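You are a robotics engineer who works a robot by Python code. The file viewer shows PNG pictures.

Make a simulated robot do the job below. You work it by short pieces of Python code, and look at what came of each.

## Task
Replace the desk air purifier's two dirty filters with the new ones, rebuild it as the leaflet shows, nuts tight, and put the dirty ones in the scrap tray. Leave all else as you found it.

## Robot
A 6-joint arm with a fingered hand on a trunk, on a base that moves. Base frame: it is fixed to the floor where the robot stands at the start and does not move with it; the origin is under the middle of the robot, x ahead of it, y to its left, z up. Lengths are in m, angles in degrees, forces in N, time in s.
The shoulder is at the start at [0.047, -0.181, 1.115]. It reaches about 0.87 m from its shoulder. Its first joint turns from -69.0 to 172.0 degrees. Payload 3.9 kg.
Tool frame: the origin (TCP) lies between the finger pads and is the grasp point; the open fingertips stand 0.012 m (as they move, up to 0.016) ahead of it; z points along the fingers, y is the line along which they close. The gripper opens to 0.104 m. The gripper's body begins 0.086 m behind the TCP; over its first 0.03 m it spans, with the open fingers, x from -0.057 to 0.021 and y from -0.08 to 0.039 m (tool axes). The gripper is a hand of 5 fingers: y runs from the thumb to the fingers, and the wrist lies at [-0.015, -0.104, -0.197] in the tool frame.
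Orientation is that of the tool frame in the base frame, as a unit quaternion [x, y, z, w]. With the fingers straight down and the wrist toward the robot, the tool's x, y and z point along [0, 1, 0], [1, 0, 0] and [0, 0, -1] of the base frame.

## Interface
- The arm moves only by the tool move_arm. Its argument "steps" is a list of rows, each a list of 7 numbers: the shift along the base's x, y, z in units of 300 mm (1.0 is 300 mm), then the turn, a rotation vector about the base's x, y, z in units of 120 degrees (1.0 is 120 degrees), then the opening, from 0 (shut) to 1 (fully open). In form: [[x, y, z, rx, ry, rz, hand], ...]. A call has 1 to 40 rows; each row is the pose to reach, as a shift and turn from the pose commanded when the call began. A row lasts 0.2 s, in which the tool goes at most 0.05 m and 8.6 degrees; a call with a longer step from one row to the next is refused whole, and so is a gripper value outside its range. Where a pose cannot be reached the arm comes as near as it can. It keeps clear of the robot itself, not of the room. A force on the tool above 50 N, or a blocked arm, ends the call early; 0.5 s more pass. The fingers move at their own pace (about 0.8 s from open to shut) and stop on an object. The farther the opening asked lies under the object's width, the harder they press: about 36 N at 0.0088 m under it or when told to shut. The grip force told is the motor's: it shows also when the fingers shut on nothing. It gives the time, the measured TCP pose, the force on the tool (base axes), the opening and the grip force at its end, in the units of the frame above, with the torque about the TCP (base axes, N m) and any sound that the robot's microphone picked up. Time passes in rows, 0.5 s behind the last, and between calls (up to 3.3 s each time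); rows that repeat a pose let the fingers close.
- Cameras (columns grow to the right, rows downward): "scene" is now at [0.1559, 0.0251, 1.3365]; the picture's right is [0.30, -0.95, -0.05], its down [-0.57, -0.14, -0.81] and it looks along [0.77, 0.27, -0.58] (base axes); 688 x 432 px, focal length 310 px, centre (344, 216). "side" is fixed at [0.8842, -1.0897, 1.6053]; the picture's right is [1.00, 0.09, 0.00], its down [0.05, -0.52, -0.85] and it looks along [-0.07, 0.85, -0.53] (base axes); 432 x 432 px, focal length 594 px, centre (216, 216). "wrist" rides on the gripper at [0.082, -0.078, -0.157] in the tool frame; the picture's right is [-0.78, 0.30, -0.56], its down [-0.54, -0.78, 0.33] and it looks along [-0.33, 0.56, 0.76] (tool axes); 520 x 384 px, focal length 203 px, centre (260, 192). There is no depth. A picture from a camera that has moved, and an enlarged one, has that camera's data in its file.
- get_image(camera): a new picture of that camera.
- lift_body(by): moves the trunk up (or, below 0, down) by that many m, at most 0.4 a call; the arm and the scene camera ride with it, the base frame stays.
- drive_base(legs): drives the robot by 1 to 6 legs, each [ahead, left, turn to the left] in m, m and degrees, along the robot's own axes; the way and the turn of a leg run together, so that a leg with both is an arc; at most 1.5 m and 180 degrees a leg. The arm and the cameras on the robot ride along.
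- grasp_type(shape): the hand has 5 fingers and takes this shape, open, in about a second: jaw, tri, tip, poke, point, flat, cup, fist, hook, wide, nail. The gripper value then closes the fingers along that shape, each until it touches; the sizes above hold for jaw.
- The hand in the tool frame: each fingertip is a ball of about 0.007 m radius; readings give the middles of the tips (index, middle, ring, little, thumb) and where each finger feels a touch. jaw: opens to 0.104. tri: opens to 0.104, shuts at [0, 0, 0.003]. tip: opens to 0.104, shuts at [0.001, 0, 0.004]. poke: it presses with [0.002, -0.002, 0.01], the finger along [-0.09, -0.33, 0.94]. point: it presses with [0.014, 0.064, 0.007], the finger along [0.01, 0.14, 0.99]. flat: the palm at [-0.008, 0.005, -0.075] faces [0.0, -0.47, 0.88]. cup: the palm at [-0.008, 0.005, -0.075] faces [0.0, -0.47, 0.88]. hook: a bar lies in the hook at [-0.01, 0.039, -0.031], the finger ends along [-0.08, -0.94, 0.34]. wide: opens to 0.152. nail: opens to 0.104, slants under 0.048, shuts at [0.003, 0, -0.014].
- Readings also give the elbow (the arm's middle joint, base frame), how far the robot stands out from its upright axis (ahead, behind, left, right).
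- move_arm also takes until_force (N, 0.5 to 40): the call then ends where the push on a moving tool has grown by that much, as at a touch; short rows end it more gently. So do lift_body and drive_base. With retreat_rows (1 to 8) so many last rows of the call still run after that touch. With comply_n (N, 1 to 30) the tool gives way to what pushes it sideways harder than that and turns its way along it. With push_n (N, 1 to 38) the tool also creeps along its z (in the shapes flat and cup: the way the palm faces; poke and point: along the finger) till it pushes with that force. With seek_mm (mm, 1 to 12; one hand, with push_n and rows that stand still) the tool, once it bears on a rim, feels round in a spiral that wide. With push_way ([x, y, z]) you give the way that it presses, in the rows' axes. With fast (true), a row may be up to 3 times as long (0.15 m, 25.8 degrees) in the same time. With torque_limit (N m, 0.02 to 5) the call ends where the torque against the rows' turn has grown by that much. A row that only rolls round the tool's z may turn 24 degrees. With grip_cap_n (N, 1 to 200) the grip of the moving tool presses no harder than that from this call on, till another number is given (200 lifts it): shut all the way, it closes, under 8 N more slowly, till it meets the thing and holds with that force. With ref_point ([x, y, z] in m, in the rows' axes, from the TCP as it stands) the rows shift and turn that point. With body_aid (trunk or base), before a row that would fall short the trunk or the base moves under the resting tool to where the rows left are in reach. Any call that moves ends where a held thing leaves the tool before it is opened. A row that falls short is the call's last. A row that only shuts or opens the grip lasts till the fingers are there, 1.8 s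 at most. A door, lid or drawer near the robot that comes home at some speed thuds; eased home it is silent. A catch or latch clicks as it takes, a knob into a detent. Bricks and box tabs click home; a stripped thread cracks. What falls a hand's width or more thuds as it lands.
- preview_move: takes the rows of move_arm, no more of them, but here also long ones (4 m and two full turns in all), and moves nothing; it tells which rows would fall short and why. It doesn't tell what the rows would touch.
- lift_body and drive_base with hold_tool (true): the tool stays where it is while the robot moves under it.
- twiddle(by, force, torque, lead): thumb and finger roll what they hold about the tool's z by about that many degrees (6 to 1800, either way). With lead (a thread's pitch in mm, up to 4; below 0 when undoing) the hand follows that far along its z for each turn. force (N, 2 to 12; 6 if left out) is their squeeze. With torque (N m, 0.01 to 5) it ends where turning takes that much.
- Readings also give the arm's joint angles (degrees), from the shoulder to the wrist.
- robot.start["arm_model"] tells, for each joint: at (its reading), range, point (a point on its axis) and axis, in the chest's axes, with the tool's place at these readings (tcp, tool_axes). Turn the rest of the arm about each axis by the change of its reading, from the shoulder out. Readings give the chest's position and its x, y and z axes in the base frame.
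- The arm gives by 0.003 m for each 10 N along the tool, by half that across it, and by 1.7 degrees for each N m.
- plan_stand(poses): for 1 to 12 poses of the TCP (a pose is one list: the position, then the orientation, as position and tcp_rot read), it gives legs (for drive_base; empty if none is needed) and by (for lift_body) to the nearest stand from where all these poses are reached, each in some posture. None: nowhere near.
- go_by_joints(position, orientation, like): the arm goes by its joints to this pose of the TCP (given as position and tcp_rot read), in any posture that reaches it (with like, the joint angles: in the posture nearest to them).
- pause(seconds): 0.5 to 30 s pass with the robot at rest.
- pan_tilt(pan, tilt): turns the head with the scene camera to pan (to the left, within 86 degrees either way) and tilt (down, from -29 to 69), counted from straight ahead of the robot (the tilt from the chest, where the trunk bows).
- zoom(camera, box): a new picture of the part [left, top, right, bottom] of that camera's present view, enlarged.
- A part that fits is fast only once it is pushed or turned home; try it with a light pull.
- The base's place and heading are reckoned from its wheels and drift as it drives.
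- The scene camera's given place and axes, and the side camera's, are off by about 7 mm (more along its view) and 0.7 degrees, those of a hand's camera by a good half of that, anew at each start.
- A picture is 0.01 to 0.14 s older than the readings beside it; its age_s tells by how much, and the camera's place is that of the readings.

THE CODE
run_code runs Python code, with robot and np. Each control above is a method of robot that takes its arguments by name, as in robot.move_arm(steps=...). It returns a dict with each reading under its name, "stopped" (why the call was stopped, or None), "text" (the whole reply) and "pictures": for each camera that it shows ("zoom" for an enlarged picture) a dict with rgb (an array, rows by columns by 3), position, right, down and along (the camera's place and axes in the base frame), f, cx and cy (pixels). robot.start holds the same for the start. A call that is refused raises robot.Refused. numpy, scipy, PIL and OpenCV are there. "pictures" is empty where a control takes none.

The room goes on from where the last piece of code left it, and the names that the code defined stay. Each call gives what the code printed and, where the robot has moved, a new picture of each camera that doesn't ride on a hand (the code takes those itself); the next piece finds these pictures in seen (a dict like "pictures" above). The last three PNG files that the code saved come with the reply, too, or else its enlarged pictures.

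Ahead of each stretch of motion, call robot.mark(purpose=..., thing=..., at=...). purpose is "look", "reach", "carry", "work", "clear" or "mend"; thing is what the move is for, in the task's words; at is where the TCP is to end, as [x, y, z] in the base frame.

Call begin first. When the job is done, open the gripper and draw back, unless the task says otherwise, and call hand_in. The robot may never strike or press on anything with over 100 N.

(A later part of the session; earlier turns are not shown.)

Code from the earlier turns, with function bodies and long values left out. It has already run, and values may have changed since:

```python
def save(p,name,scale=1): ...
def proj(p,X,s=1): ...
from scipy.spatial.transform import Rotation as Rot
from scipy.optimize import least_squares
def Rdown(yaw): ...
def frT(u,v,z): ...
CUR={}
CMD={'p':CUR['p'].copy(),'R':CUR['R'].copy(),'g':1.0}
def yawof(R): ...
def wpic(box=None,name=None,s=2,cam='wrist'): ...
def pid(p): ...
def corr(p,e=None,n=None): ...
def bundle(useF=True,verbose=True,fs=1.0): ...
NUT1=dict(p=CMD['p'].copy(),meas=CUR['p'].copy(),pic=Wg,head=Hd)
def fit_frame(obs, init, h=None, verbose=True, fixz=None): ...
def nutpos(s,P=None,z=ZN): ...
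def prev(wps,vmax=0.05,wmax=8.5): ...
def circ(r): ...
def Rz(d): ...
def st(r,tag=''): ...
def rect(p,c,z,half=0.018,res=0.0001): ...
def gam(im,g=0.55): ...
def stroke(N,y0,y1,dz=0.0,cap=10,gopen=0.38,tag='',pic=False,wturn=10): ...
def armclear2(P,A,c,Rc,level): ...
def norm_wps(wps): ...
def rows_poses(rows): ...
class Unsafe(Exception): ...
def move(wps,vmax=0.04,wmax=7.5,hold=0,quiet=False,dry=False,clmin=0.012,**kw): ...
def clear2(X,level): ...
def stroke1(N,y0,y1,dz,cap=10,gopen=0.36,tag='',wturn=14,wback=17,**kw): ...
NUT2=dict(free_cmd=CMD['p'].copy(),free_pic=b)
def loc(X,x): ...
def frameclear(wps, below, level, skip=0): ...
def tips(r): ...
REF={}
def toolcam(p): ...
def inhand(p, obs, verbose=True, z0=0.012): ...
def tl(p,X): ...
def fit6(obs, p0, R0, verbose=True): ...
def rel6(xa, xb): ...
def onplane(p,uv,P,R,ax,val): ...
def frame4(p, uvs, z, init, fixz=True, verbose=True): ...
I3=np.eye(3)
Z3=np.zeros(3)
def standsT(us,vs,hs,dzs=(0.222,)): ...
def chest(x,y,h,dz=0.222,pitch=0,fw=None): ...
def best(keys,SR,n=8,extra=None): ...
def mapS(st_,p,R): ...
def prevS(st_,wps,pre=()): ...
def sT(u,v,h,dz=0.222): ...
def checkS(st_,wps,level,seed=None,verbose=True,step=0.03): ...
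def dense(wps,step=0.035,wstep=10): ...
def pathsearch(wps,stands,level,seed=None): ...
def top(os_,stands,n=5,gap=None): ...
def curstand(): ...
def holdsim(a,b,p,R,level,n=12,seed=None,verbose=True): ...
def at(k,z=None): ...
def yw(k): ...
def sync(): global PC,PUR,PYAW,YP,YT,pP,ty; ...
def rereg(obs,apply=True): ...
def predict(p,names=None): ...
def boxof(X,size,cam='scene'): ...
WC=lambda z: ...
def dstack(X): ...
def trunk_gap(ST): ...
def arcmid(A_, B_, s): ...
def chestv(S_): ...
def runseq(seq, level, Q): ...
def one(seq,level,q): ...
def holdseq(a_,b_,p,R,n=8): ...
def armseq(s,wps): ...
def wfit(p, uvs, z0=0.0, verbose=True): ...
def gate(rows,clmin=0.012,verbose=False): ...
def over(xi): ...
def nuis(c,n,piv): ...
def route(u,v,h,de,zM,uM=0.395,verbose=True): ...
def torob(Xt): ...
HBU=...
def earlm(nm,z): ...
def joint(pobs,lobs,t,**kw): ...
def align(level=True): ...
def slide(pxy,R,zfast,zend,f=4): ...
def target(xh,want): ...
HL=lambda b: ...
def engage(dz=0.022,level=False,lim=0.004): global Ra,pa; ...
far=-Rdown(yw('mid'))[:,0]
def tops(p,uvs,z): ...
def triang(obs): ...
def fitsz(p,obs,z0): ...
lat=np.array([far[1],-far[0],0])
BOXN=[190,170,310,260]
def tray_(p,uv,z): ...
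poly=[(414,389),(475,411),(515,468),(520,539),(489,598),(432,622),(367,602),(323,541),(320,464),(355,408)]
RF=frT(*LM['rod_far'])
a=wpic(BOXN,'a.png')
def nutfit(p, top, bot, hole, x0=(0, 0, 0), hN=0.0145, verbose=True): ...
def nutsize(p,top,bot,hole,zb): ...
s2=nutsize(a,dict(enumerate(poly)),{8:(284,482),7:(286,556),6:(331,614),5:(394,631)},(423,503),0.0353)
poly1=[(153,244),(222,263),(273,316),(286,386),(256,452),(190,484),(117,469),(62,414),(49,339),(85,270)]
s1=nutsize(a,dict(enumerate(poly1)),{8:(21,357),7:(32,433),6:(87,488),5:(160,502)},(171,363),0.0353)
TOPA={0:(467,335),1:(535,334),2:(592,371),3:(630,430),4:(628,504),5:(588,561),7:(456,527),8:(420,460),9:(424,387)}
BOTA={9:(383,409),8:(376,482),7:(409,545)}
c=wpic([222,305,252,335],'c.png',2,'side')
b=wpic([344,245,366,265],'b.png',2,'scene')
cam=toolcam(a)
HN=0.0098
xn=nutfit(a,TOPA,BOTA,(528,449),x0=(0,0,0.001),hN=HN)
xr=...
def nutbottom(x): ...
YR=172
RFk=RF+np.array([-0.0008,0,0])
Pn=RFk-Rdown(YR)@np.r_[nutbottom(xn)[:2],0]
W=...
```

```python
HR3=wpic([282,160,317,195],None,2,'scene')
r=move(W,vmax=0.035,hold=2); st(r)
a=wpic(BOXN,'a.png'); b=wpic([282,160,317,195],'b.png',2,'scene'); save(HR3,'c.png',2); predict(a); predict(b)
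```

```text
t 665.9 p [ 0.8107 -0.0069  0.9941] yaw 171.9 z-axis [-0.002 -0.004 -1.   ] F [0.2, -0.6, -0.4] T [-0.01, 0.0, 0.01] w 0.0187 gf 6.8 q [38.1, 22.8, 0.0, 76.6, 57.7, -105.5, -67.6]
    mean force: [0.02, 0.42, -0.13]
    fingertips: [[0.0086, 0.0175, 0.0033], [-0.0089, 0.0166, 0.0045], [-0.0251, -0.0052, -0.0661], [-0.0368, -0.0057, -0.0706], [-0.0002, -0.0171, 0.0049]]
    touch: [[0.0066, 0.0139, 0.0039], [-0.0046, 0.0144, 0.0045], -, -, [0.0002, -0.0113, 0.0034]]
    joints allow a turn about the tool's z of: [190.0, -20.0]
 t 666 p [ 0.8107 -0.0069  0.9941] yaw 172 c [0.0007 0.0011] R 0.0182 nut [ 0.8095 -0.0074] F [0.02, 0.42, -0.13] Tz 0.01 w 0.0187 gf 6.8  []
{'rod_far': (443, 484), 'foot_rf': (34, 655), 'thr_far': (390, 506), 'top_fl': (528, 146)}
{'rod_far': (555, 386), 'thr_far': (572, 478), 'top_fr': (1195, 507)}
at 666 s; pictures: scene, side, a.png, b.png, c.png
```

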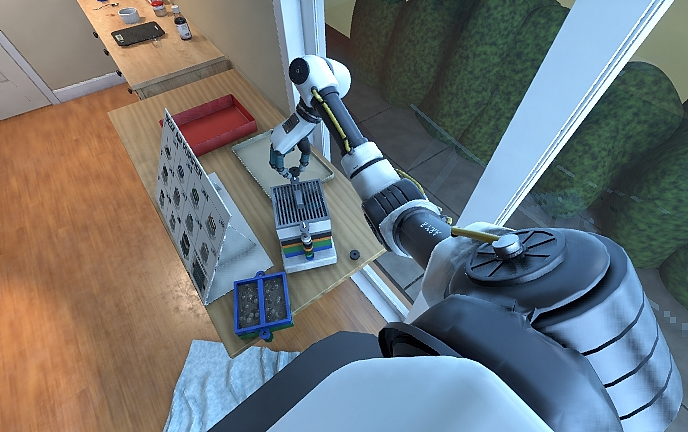

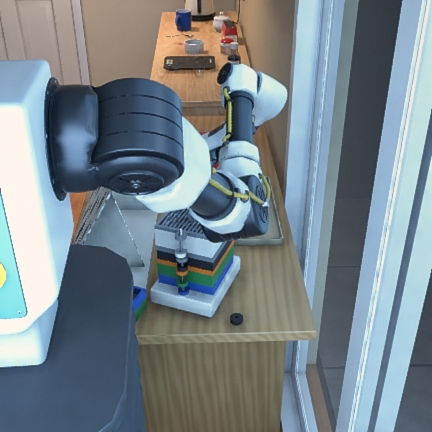

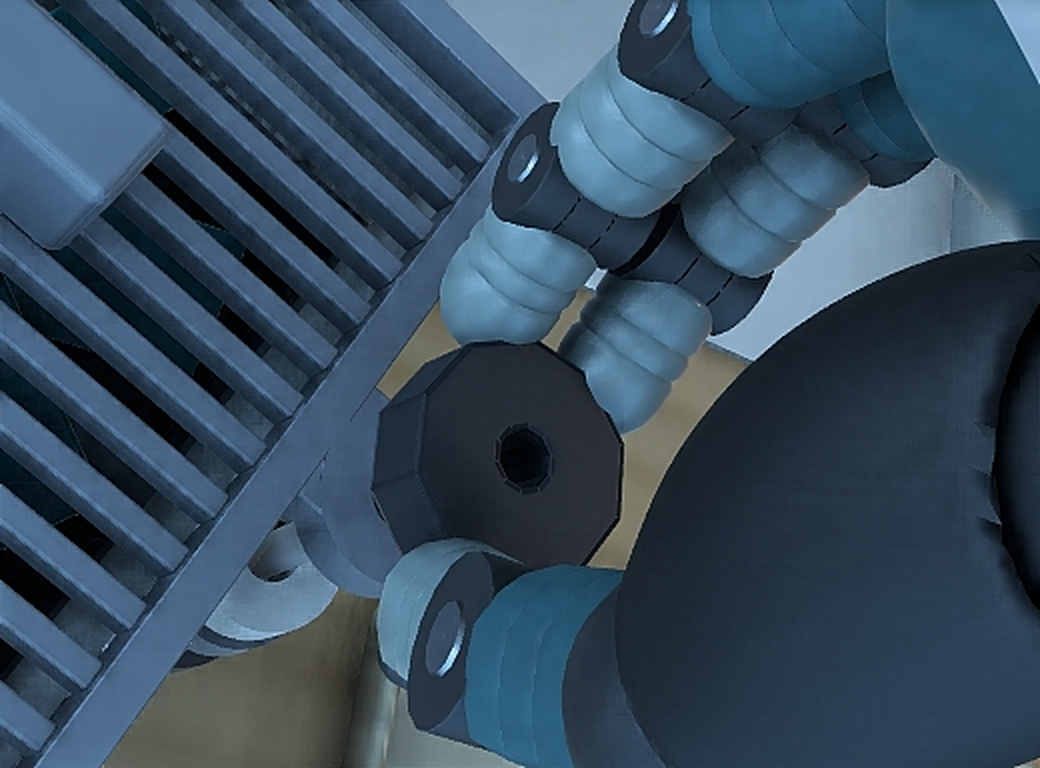

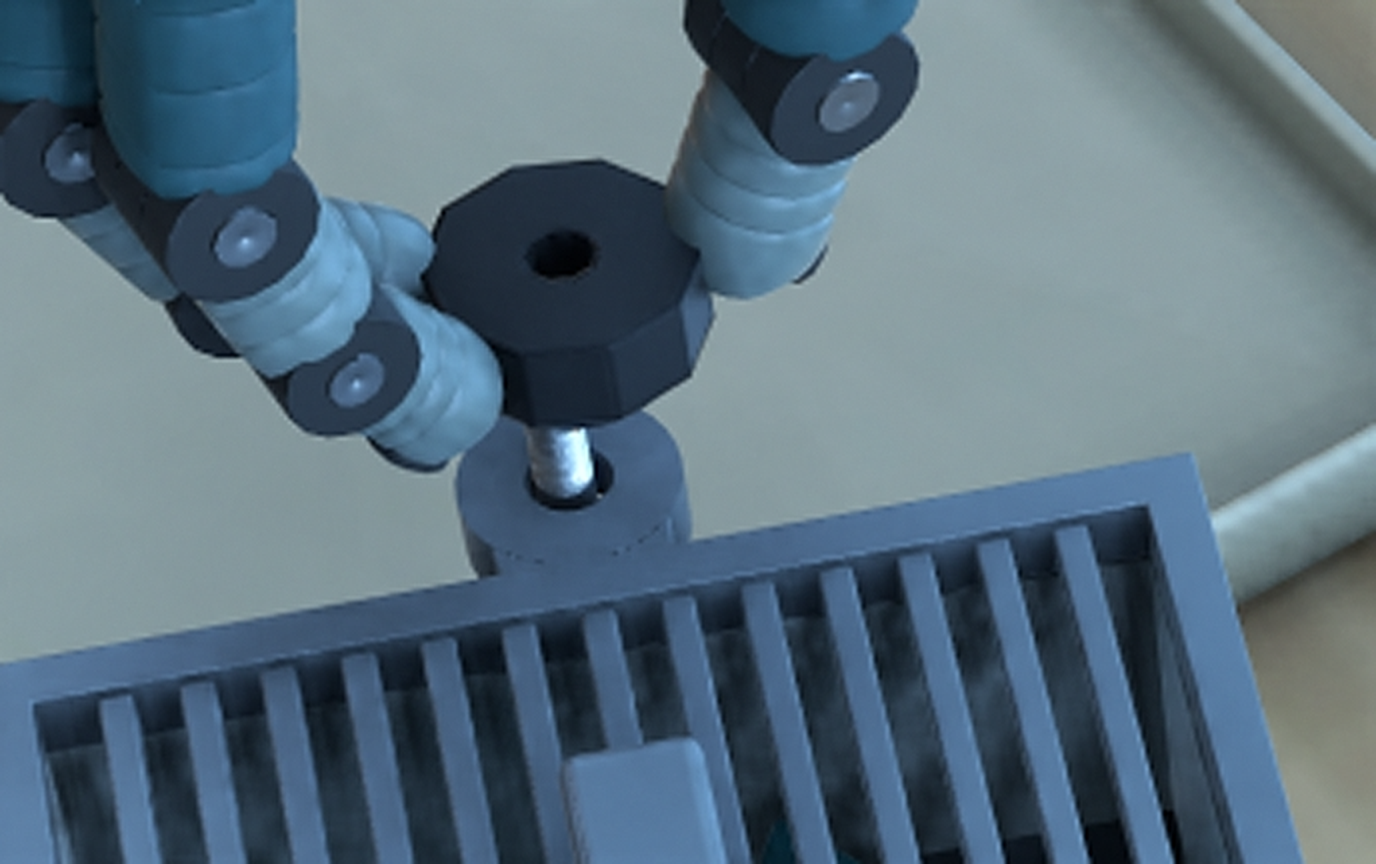

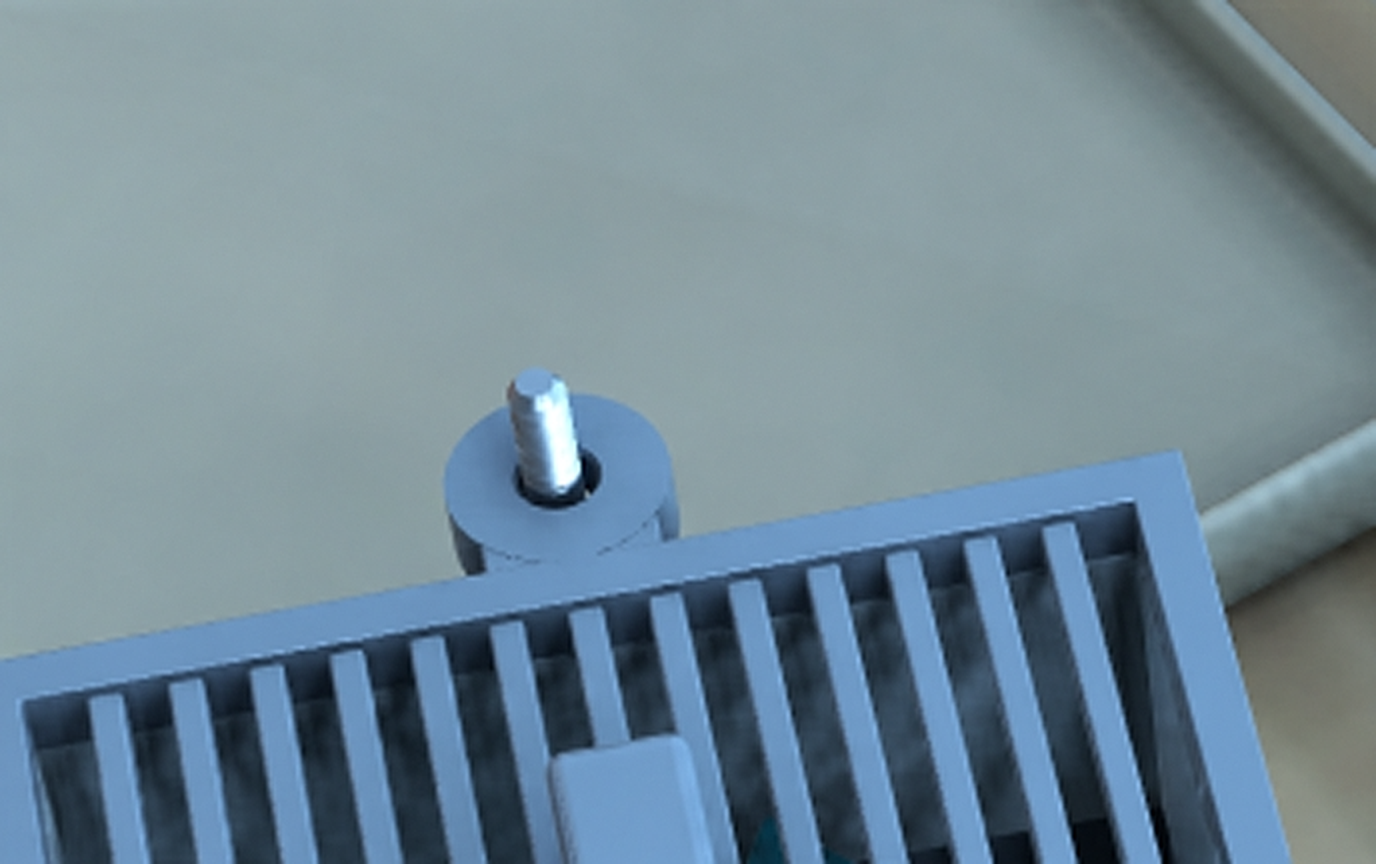

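```python
xn=nutfit(a,{0:(470,342),1:(540,342),2:(594,385),3:(624,447),4:(621,519),7:(446,538),8:(417,470),9:(426,393)},{9:(381,410),8:(372,487),7:(402,552)},(524,458),x0=(0,0,0.001),hN=HN)
wc=onplane(a,(516,116),Z3,I3,2,0.961); hc=onplane(b,(33,704),Z3,I3,2,0.961); print('corner wrist',wc,'head',hc,'diff',(wc-hc).round(4))
rod_h=onplane(b,(546,385),Z3,I3,2,0.9755); nut_w=CUR['p']+CUR['R']@xn[:3]; nut_h=onplane(b,(562,254),Z3,I3,2,nut_w[2])
print('rod head',rod_h,'nut head',nut_h,'nut wrist',nut_w)
for nm,dv in (('head only',rod_h-nut_h),('wrist via corner',rod_h+(wc-hc)-nut_w)):
    print(nm,'lat %.1f far %.1f'%(dv@lat*1000,dv@far*1000))
print('bottom offset',(CUR['R']@(nutbottom(xn)-xn[:3])).round(4), CMD['p'])
ref=NUT2['free_pic']; print(ref['tcp'],yawof(ref['R']))
```

```text
nut mm [-1.1  1.6  3.1] tilt [-1.7 -0.3] spin 3 h 0.0103 rms 2.0
corner wrist [ 0.7466 -0.0013  0.961 ] head [ 0.7494 -0.0019  0.961 ] diff [-0.0027  0.0006  0.    ]
rod head [ 0.807  -0.0051  0.9755] nut head [ 0.8113 -0.0044  0.991 ] nut wrist [ 0.8093 -0.0056  0.991 ]
head only lat -3.8 far -2.1
wrist via corner lat -5.1 far -0.7
bottom offset [-0.0004  0.0001 -0.014 ] [ 0.809  -0.0073  0.996 ]
[ 0.7997 -0.0056  0.9819] 178.21708361575747
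at 666 s; pictures: none, as the robot has not moved
```

```python
Pn=np.array([0.8063,-0.0062,0.9935])
r=move([(Pn,Rdown(YR))],vmax=0.003,hold=2,until_force=3,quiet=True); st(r)
a=wpic(BOXN,'a.png'); b=wpic([282,160,317,195],'b.png',2,'scene')
```

```text
t 667 p [ 0.8063 -0.0058  0.9922] yaw 172 c [0.0007 0.0011] R 0.0182 nut [ 0.8051 -0.0063] F [0.0, 0.16, 0.04] Tz 0.01 w 0.0187 gf 7.0  []
at 667 s; pictures: scene, side, a.png, b.png
```

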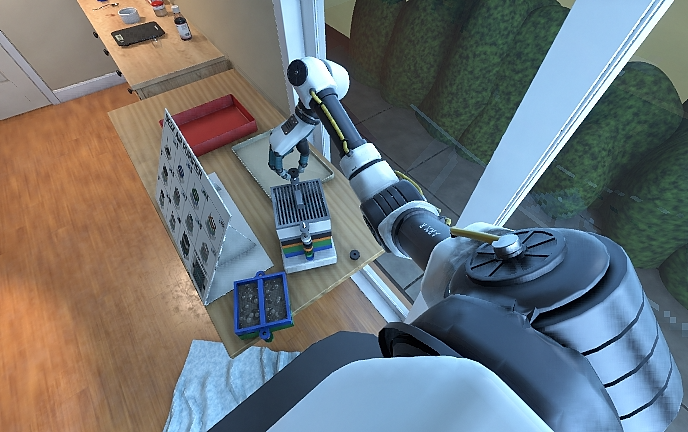

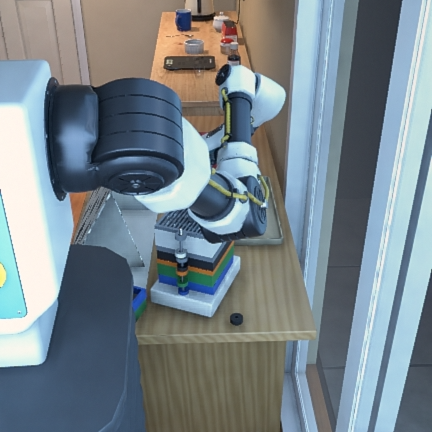

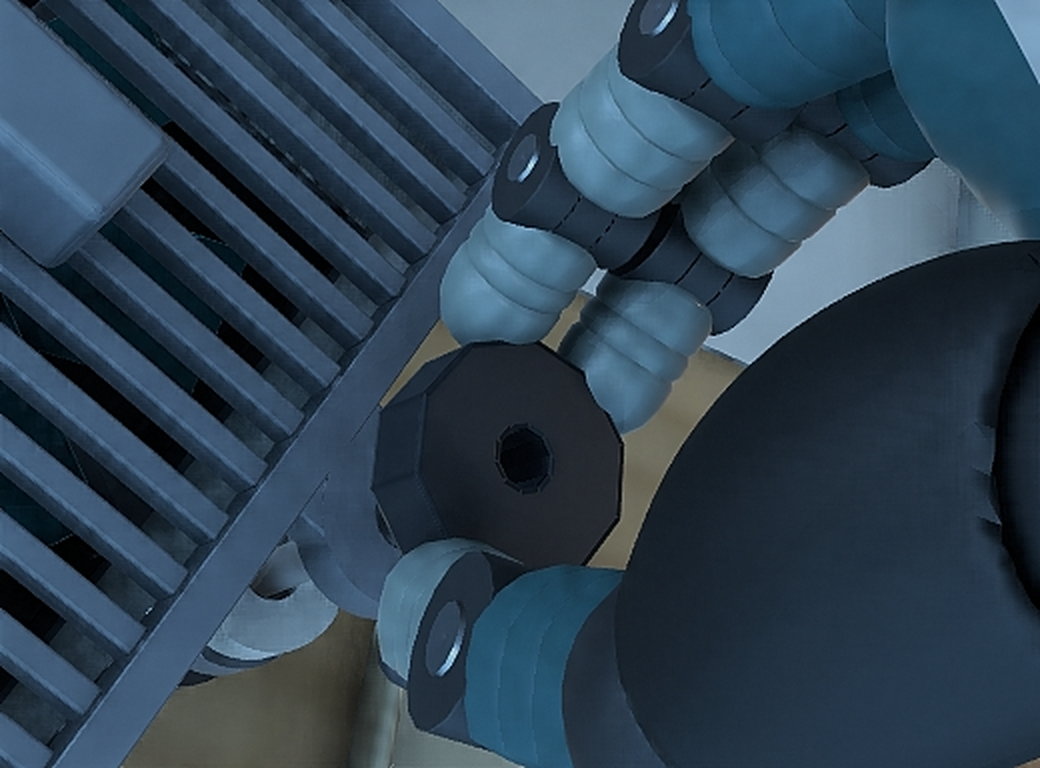

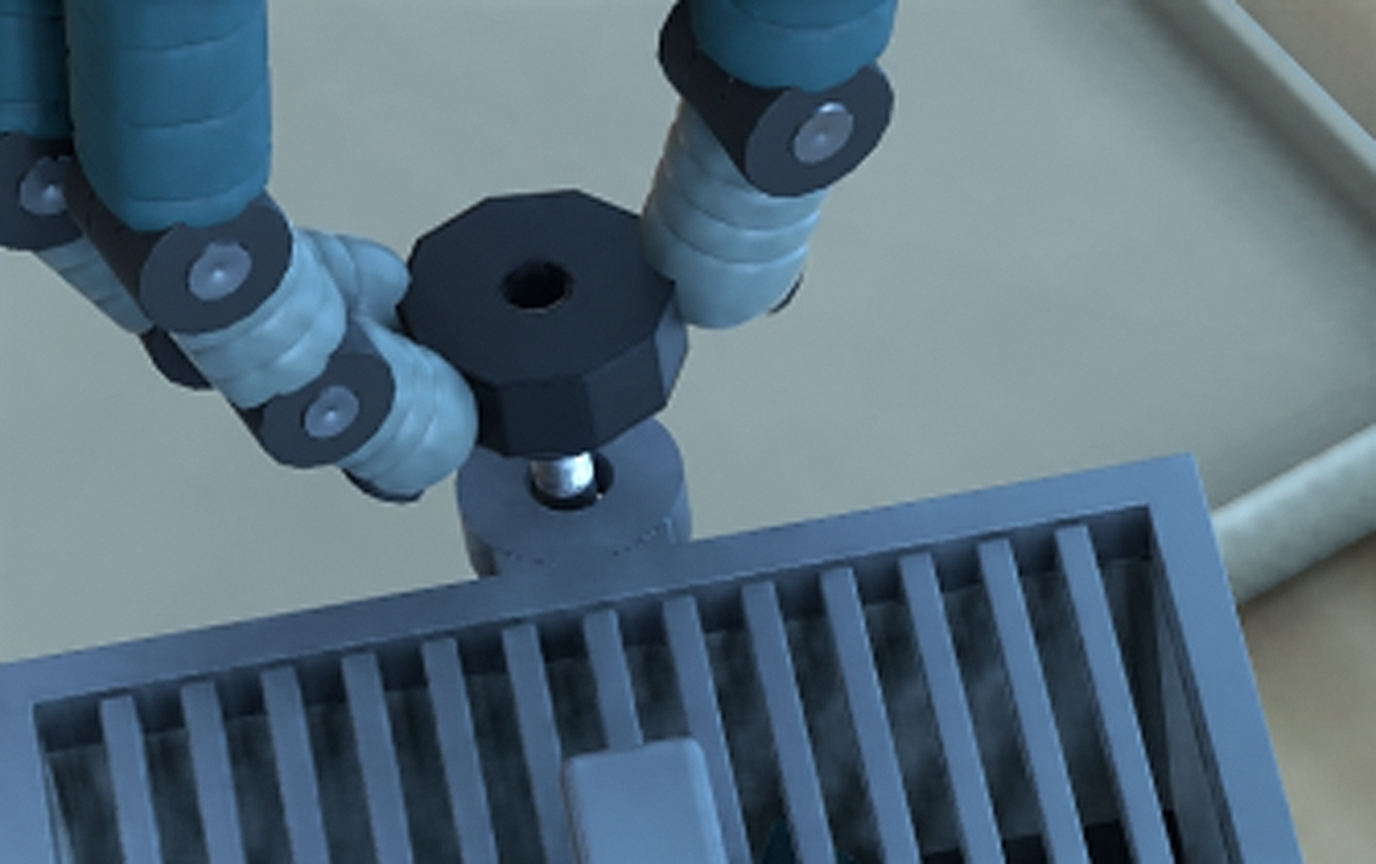

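```python
Pn=Pn-0.0006*lat
r=move([(Pn-[0,0,0.001],Rdown(YR)),(Pn*[1,1,0]+[0,0,0.978],Rdown(YR))],vmax=0.0016,hold=2,until_force=2.5,quiet=True); st(r); tips(r)
a=wpic(BOXN,'a.png'); b=wpic([282,160,317,195],'b.png',2,'scene')
```

```text
STOPPED stopped in row 6: the force on the tool changed by as much as was asked; the commanded pose now lies on the row's line, as far along as the tool got
 t 669 p [ 0.8063 -0.0048  0.9884] yaw 172 c [0.0012 0.0009] R 0.0187 nut [ 0.8053 -0.0059] F [1.5, 1.9, 0.6] Tz 0.0 w 0.0198 gf 8.4 stopped in row 6: the force on the tool changed by as much as was asked; the commanded pose now lies on the row's line, as far along as the tool got []
   tips [[0.0087, 0.018, 0.0038], [-0.0089, 0.0166, 0.0045], [-0.0251, -0.0052, -0.0661], [0.0005, -0.0178, 0.0039]] ['touch: [[0.0061, 0.0129, 0.0032], [-0.0065, 0.0127, 0.0037], -, -, [0.0012, -0.0112, 0.0035]]'] F [1.5, 1.9, 0.6] w 0.0198 gf 8.4 p [ 0.8063 -0.0048  0.9884]
at 669 s; pictures: scene, side, a.png, b.png
```

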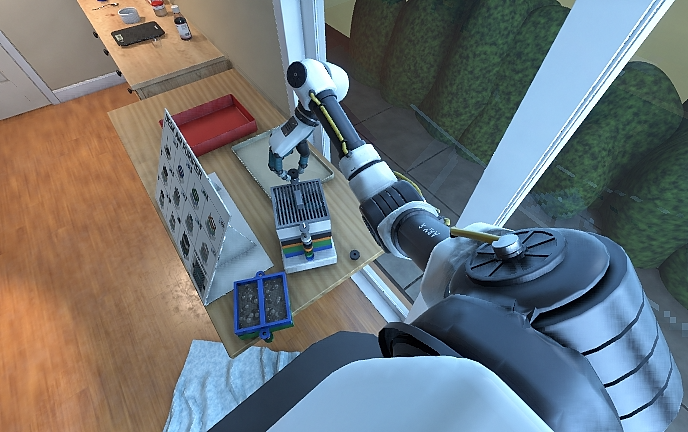

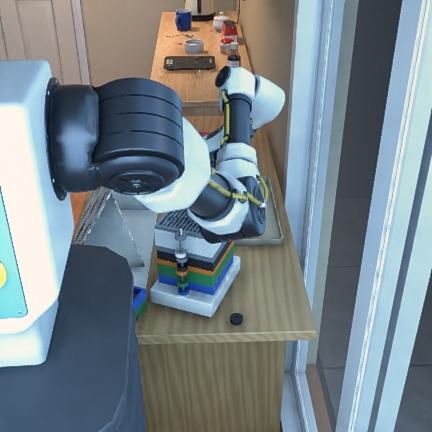

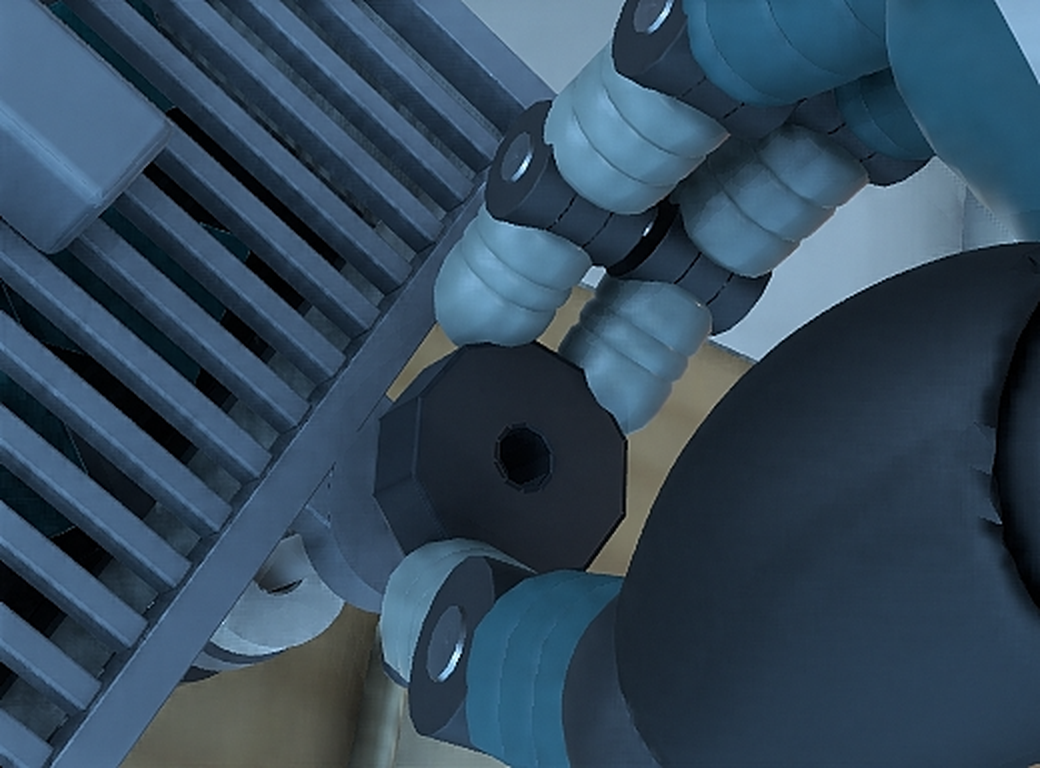

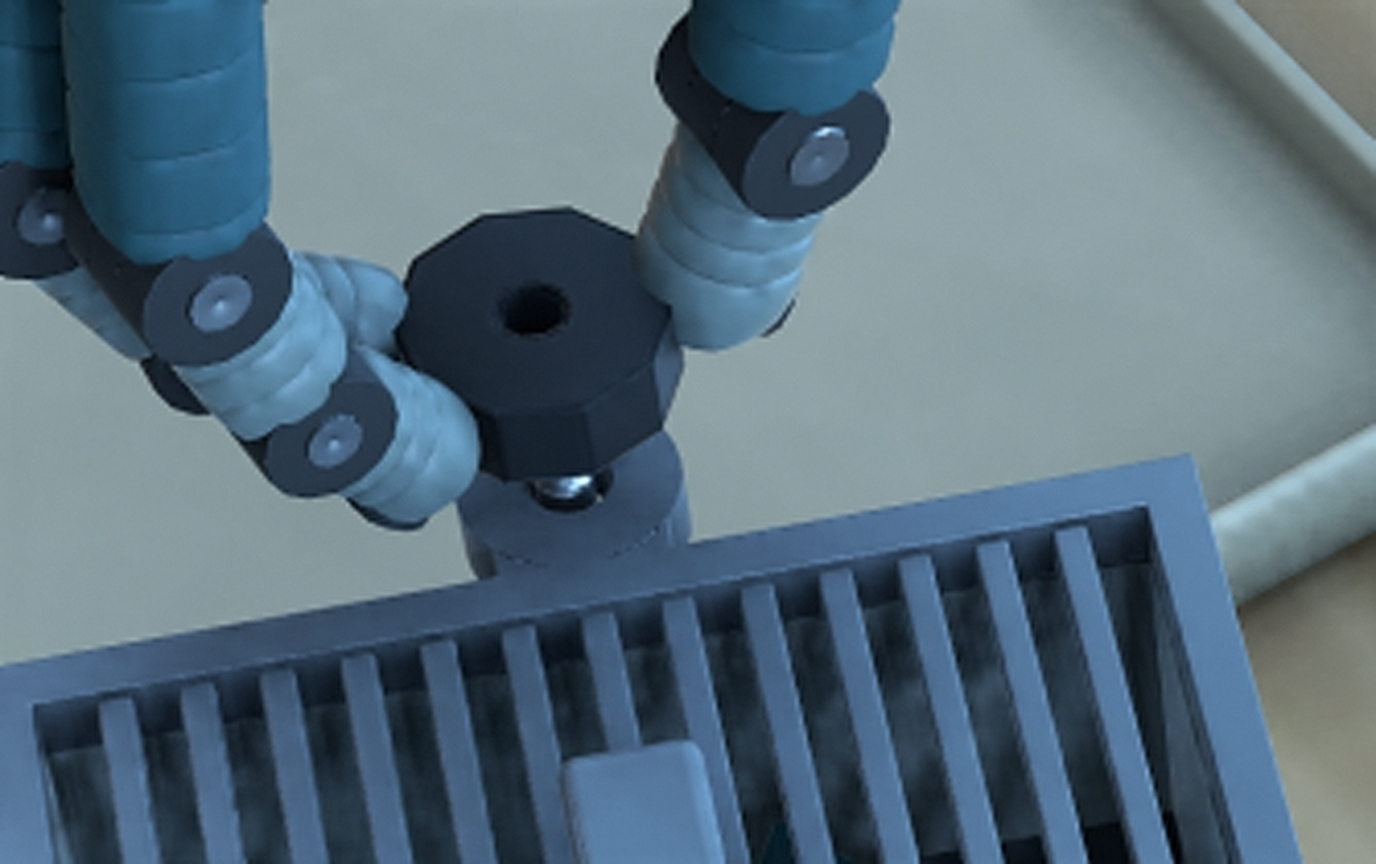

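```python
Pn=CMD['p']+np.array([0.0005,0.0009,0]); Rn=Rdown(YR)
r=move([(Pn,Rn),(Pn*[1,1,0]+[0,0,0.977],Rn)],vmax=0.0016,hold=2,until_force=3.0,quiet=True); st(r); tips(r)
a=wpic(BOXN,'a.png'); b=wpic([282,160,317,195],'b.png',2,'scene')
```

```text
STOPPED stopped in row 7: the force on the tool changed by as much as was asked; the commanded pose now lies on the row's line, as far along as the tool got
 t 671 p [ 0.8075 -0.0037  0.9809] yaw 172 c [-0.0004  0.0008] R 0.0187 nut [ 0.8067 -0.0032] F [1.6, 2.4, -1.4] Tz -0.01 w 0.0181 gf 9.0 stopped in row 7: the force on the tool changed by as much as was asked; the commanded pose now lies on the row's line, as far along as the tool got []
   tips [[0.0091, 0.0169, 0.0037], [-0.0092, 0.0173, 0.0052], [-0.0251, -0.0052, -0.0661], [0.0005, -0.0178, 0.0039]] ['touch: [[0.0064, 0.0131, 0.0038], [-0.0053, 0.0136, 0.0049], -, -, [0.0009, -0.0118, 0.0037]]'] F [1.6, 2.4, -1.4] w 0.0181 gf 9.0 p [ 0.8075 -0.0037  0.9809]
at 671 s; pictures: scene, side, a.png, b.png
```

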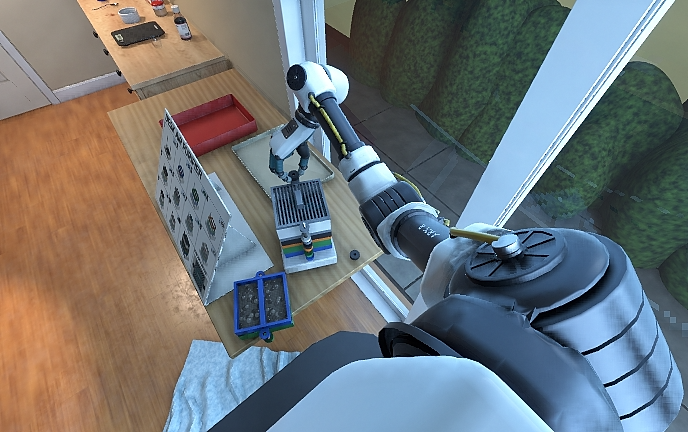

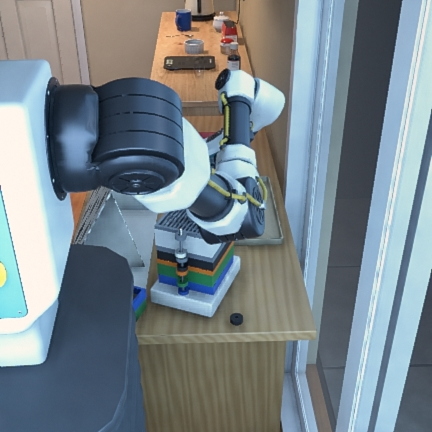

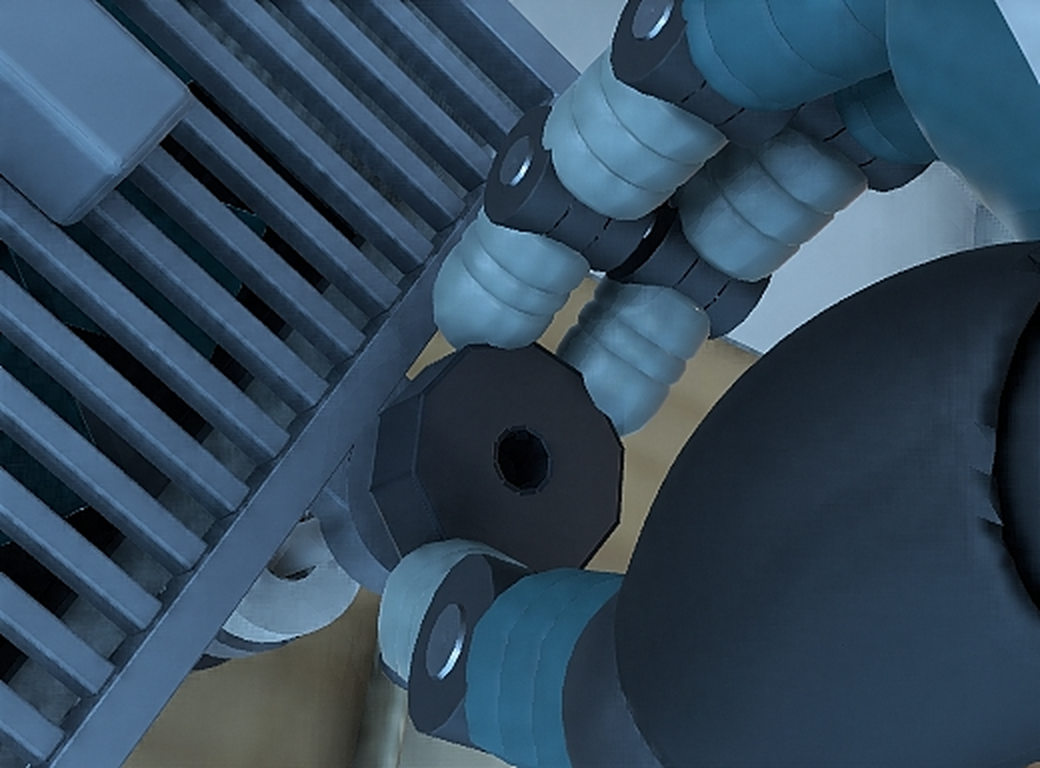

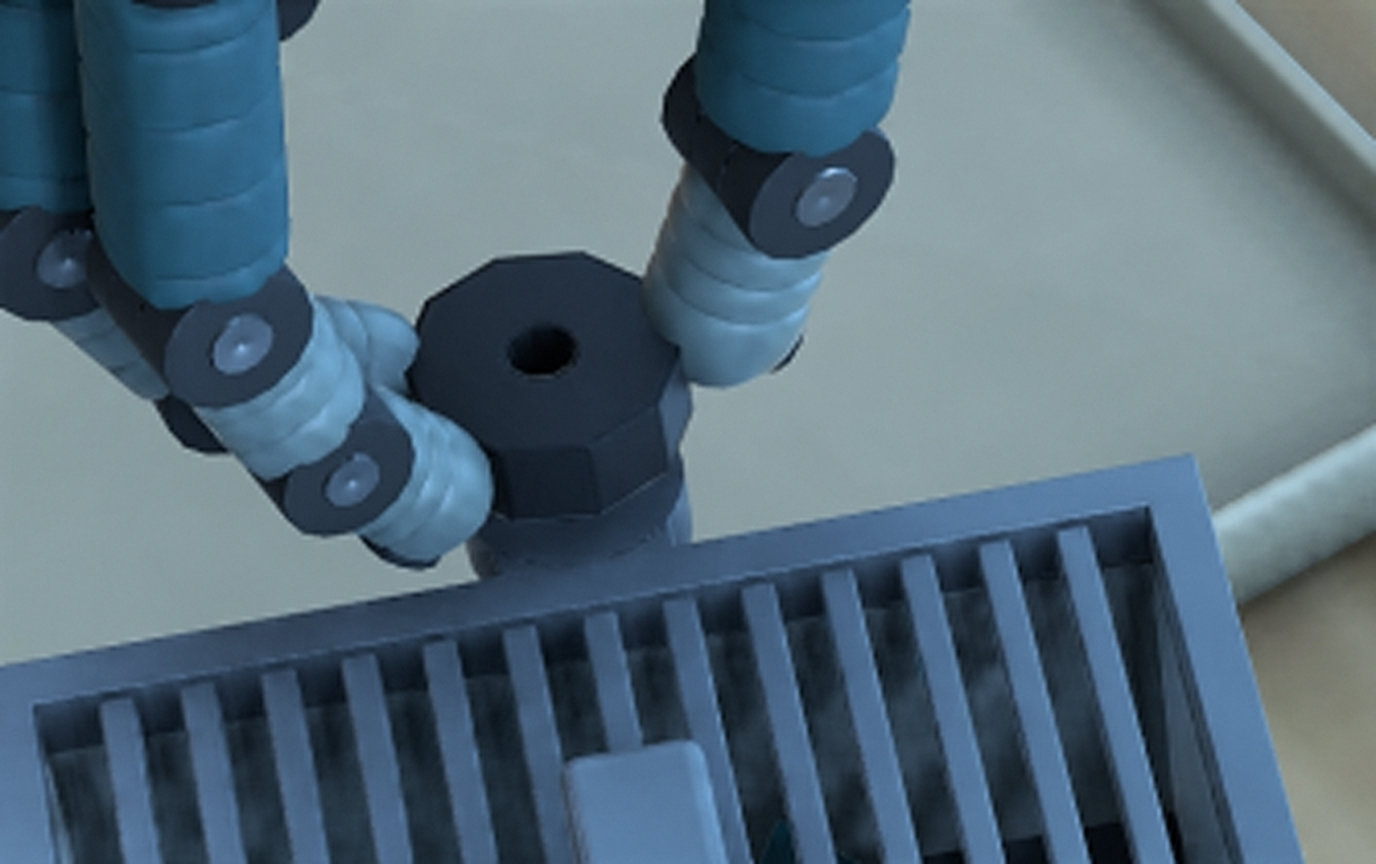

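```python
NF=CMD['p']+np.array([0.0003,0.0007,0]); robot.mark(purpose='work',thing='nut',at=[float(NF[0]),float(NF[1]),0.976])
r=move([(NF,Rn),(NF-[0,0,0.0005],Rdown(116))],wmax=10,hold=2,quiet=True,torque_limit=0.12); st(r,'half')
if not r['stopped']:
    r=move([(NF-[0,0,0.0010],Rdown(58))],wmax=12,hold=2,quiet=True,torque_limit=0.12); st(r,'end')
a=wpic(BOXN,'a.png'); b=wpic([282,160,317,195],'b.png',2,'scene')
```

```text
half t 673 p [ 0.807  -0.0057  0.9807] yaw 116 c [-0.0005  0.0009] R 0.0182 nut [ 0.807  -0.0046] F [-1.75, -0.58, -0.95] Tz 0.03 w 0.0205 gf 10.0  []
end t 675 p [ 0.8066 -0.0053  0.9808] yaw 58 c [ 0.0013 -0.    ] R 0.0182 nut [ 0.8055 -0.0046] F [-2.48, -0.69, -1.26] Tz 0.01 w 0.0196 gf 9.6  []
at 675 s; pictures: scene, side, a.png, b.png
```

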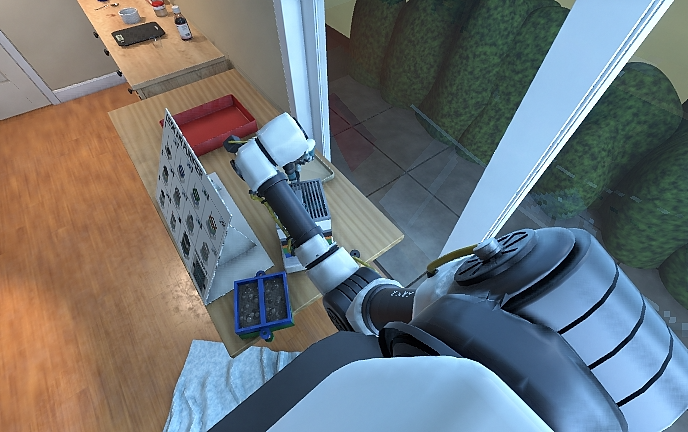

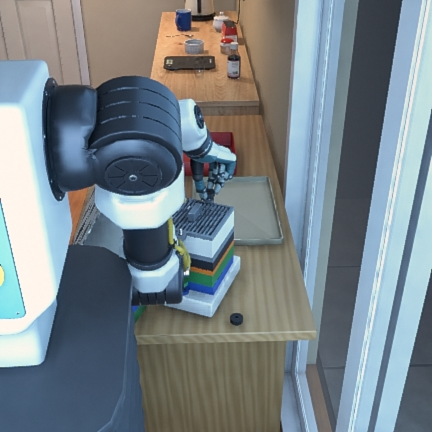

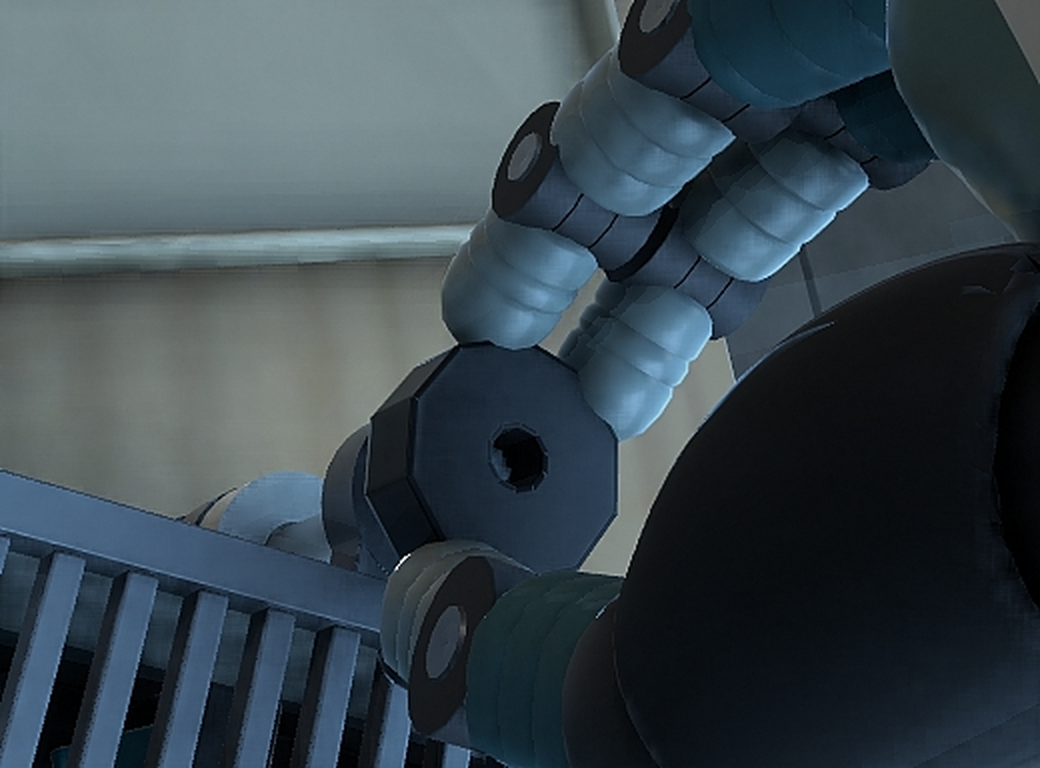

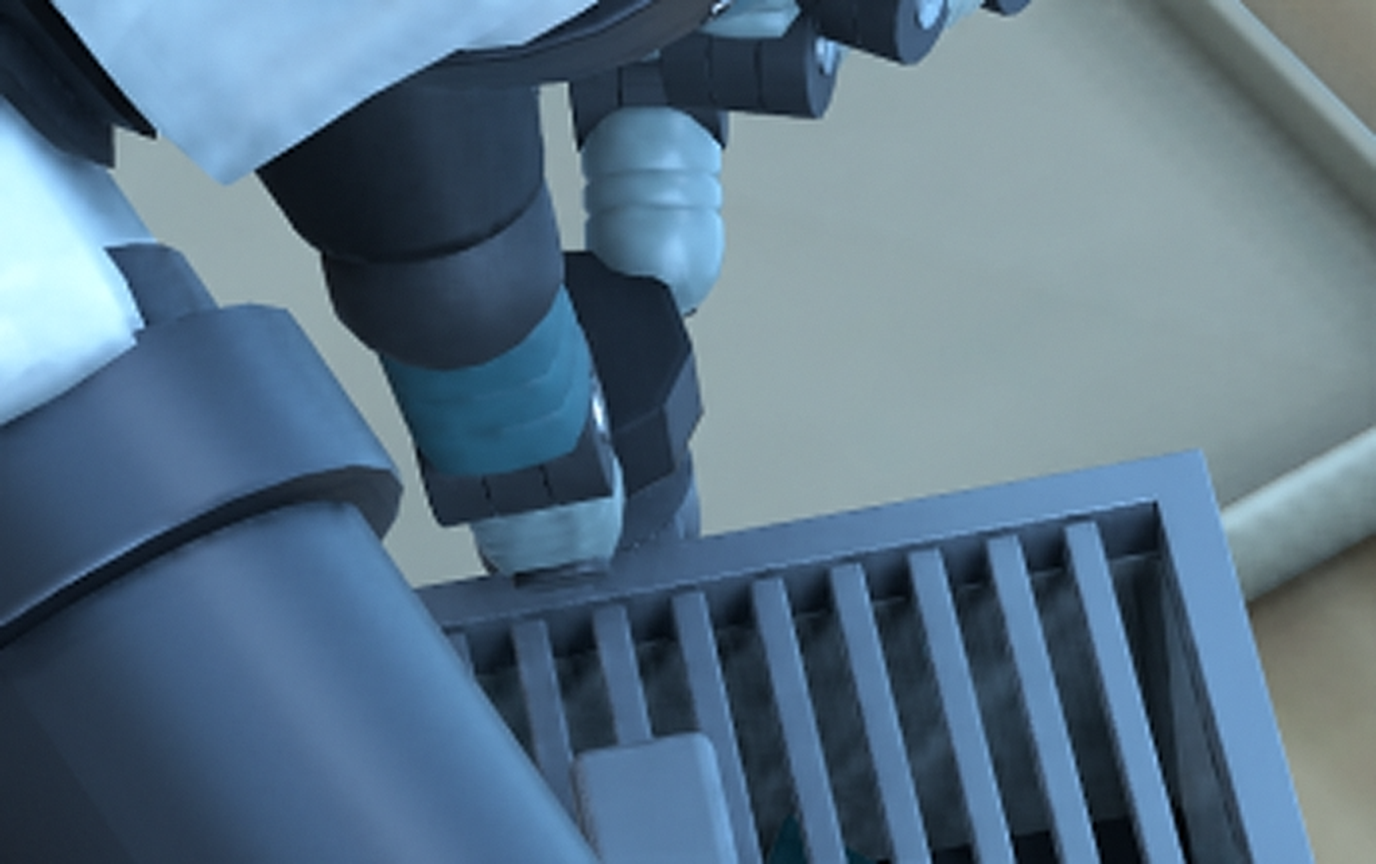

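```python
NF=CMD['p']+np.array([-0.0004,0.0001,-0.0006]); TURN=114
def run_strokes(N,n,y0,y1,cap=10,tq=0.085):
    global TURN
    dz=-(y0-y1)/360*0.001; out=[]
    for i in range(n):
        r=stroke1(N,y0,y1,dz,cap=cap,tag='%4d'%(TURN+y0-y1)); TURN+=y0-y1; N=N+[0,0,dz]
        F=np.array(r.get('mean force',r['contact_force']))
        if r['stopped'] or abs(r['wrist_torque'][2])>tq or np.linalg.norm(F[:2])>4.5: break
    return N,r
NF,r=run_strokes(NF,4,177,57)
a=wpic(BOXN,'a.png'); b=wpic(HBU,'b.png',2,'scene')
```

```text
234 t 681 p [ 0.8057 -0.0033  0.9805] yaw 57 c [ 0.0006 -0.001 ] R 0.0187 nut [ 0.8046 -0.0038] F [0.53, 2.47, 0.15] Tz 0.03 w 0.0188 gf 9.9  []
 354 t 687 p [ 0.8067 -0.0034  0.9795] yaw 57 c [ 0.0013 -0.0002] R 0.0183 nut [ 0.8056 -0.0029] F [-0.95, -0.37, -0.16] Tz 0.02 w 0.0206 gf 10.2  []
 474 t 694 p [ 0.807  -0.0035  0.9798] yaw 57 c [ 0.0019 -0.0008] R 0.0185 nut [ 0.805  -0.0031] F [0.77, -0.6, 0.19] Tz 0.04 w 0.0206 gf 10.0  []
 594 t 699 p [ 0.8062 -0.003   0.9792] yaw 57 c [ 0.0006 -0.0006] R 0.0185 nut [ 0.8054 -0.0031] F [-0.7, 2.16, 0.32] Tz 0.03 w 0.0202 gf 10.2  []
at 699 s; pictures: scene, side, a.png, b.png
```

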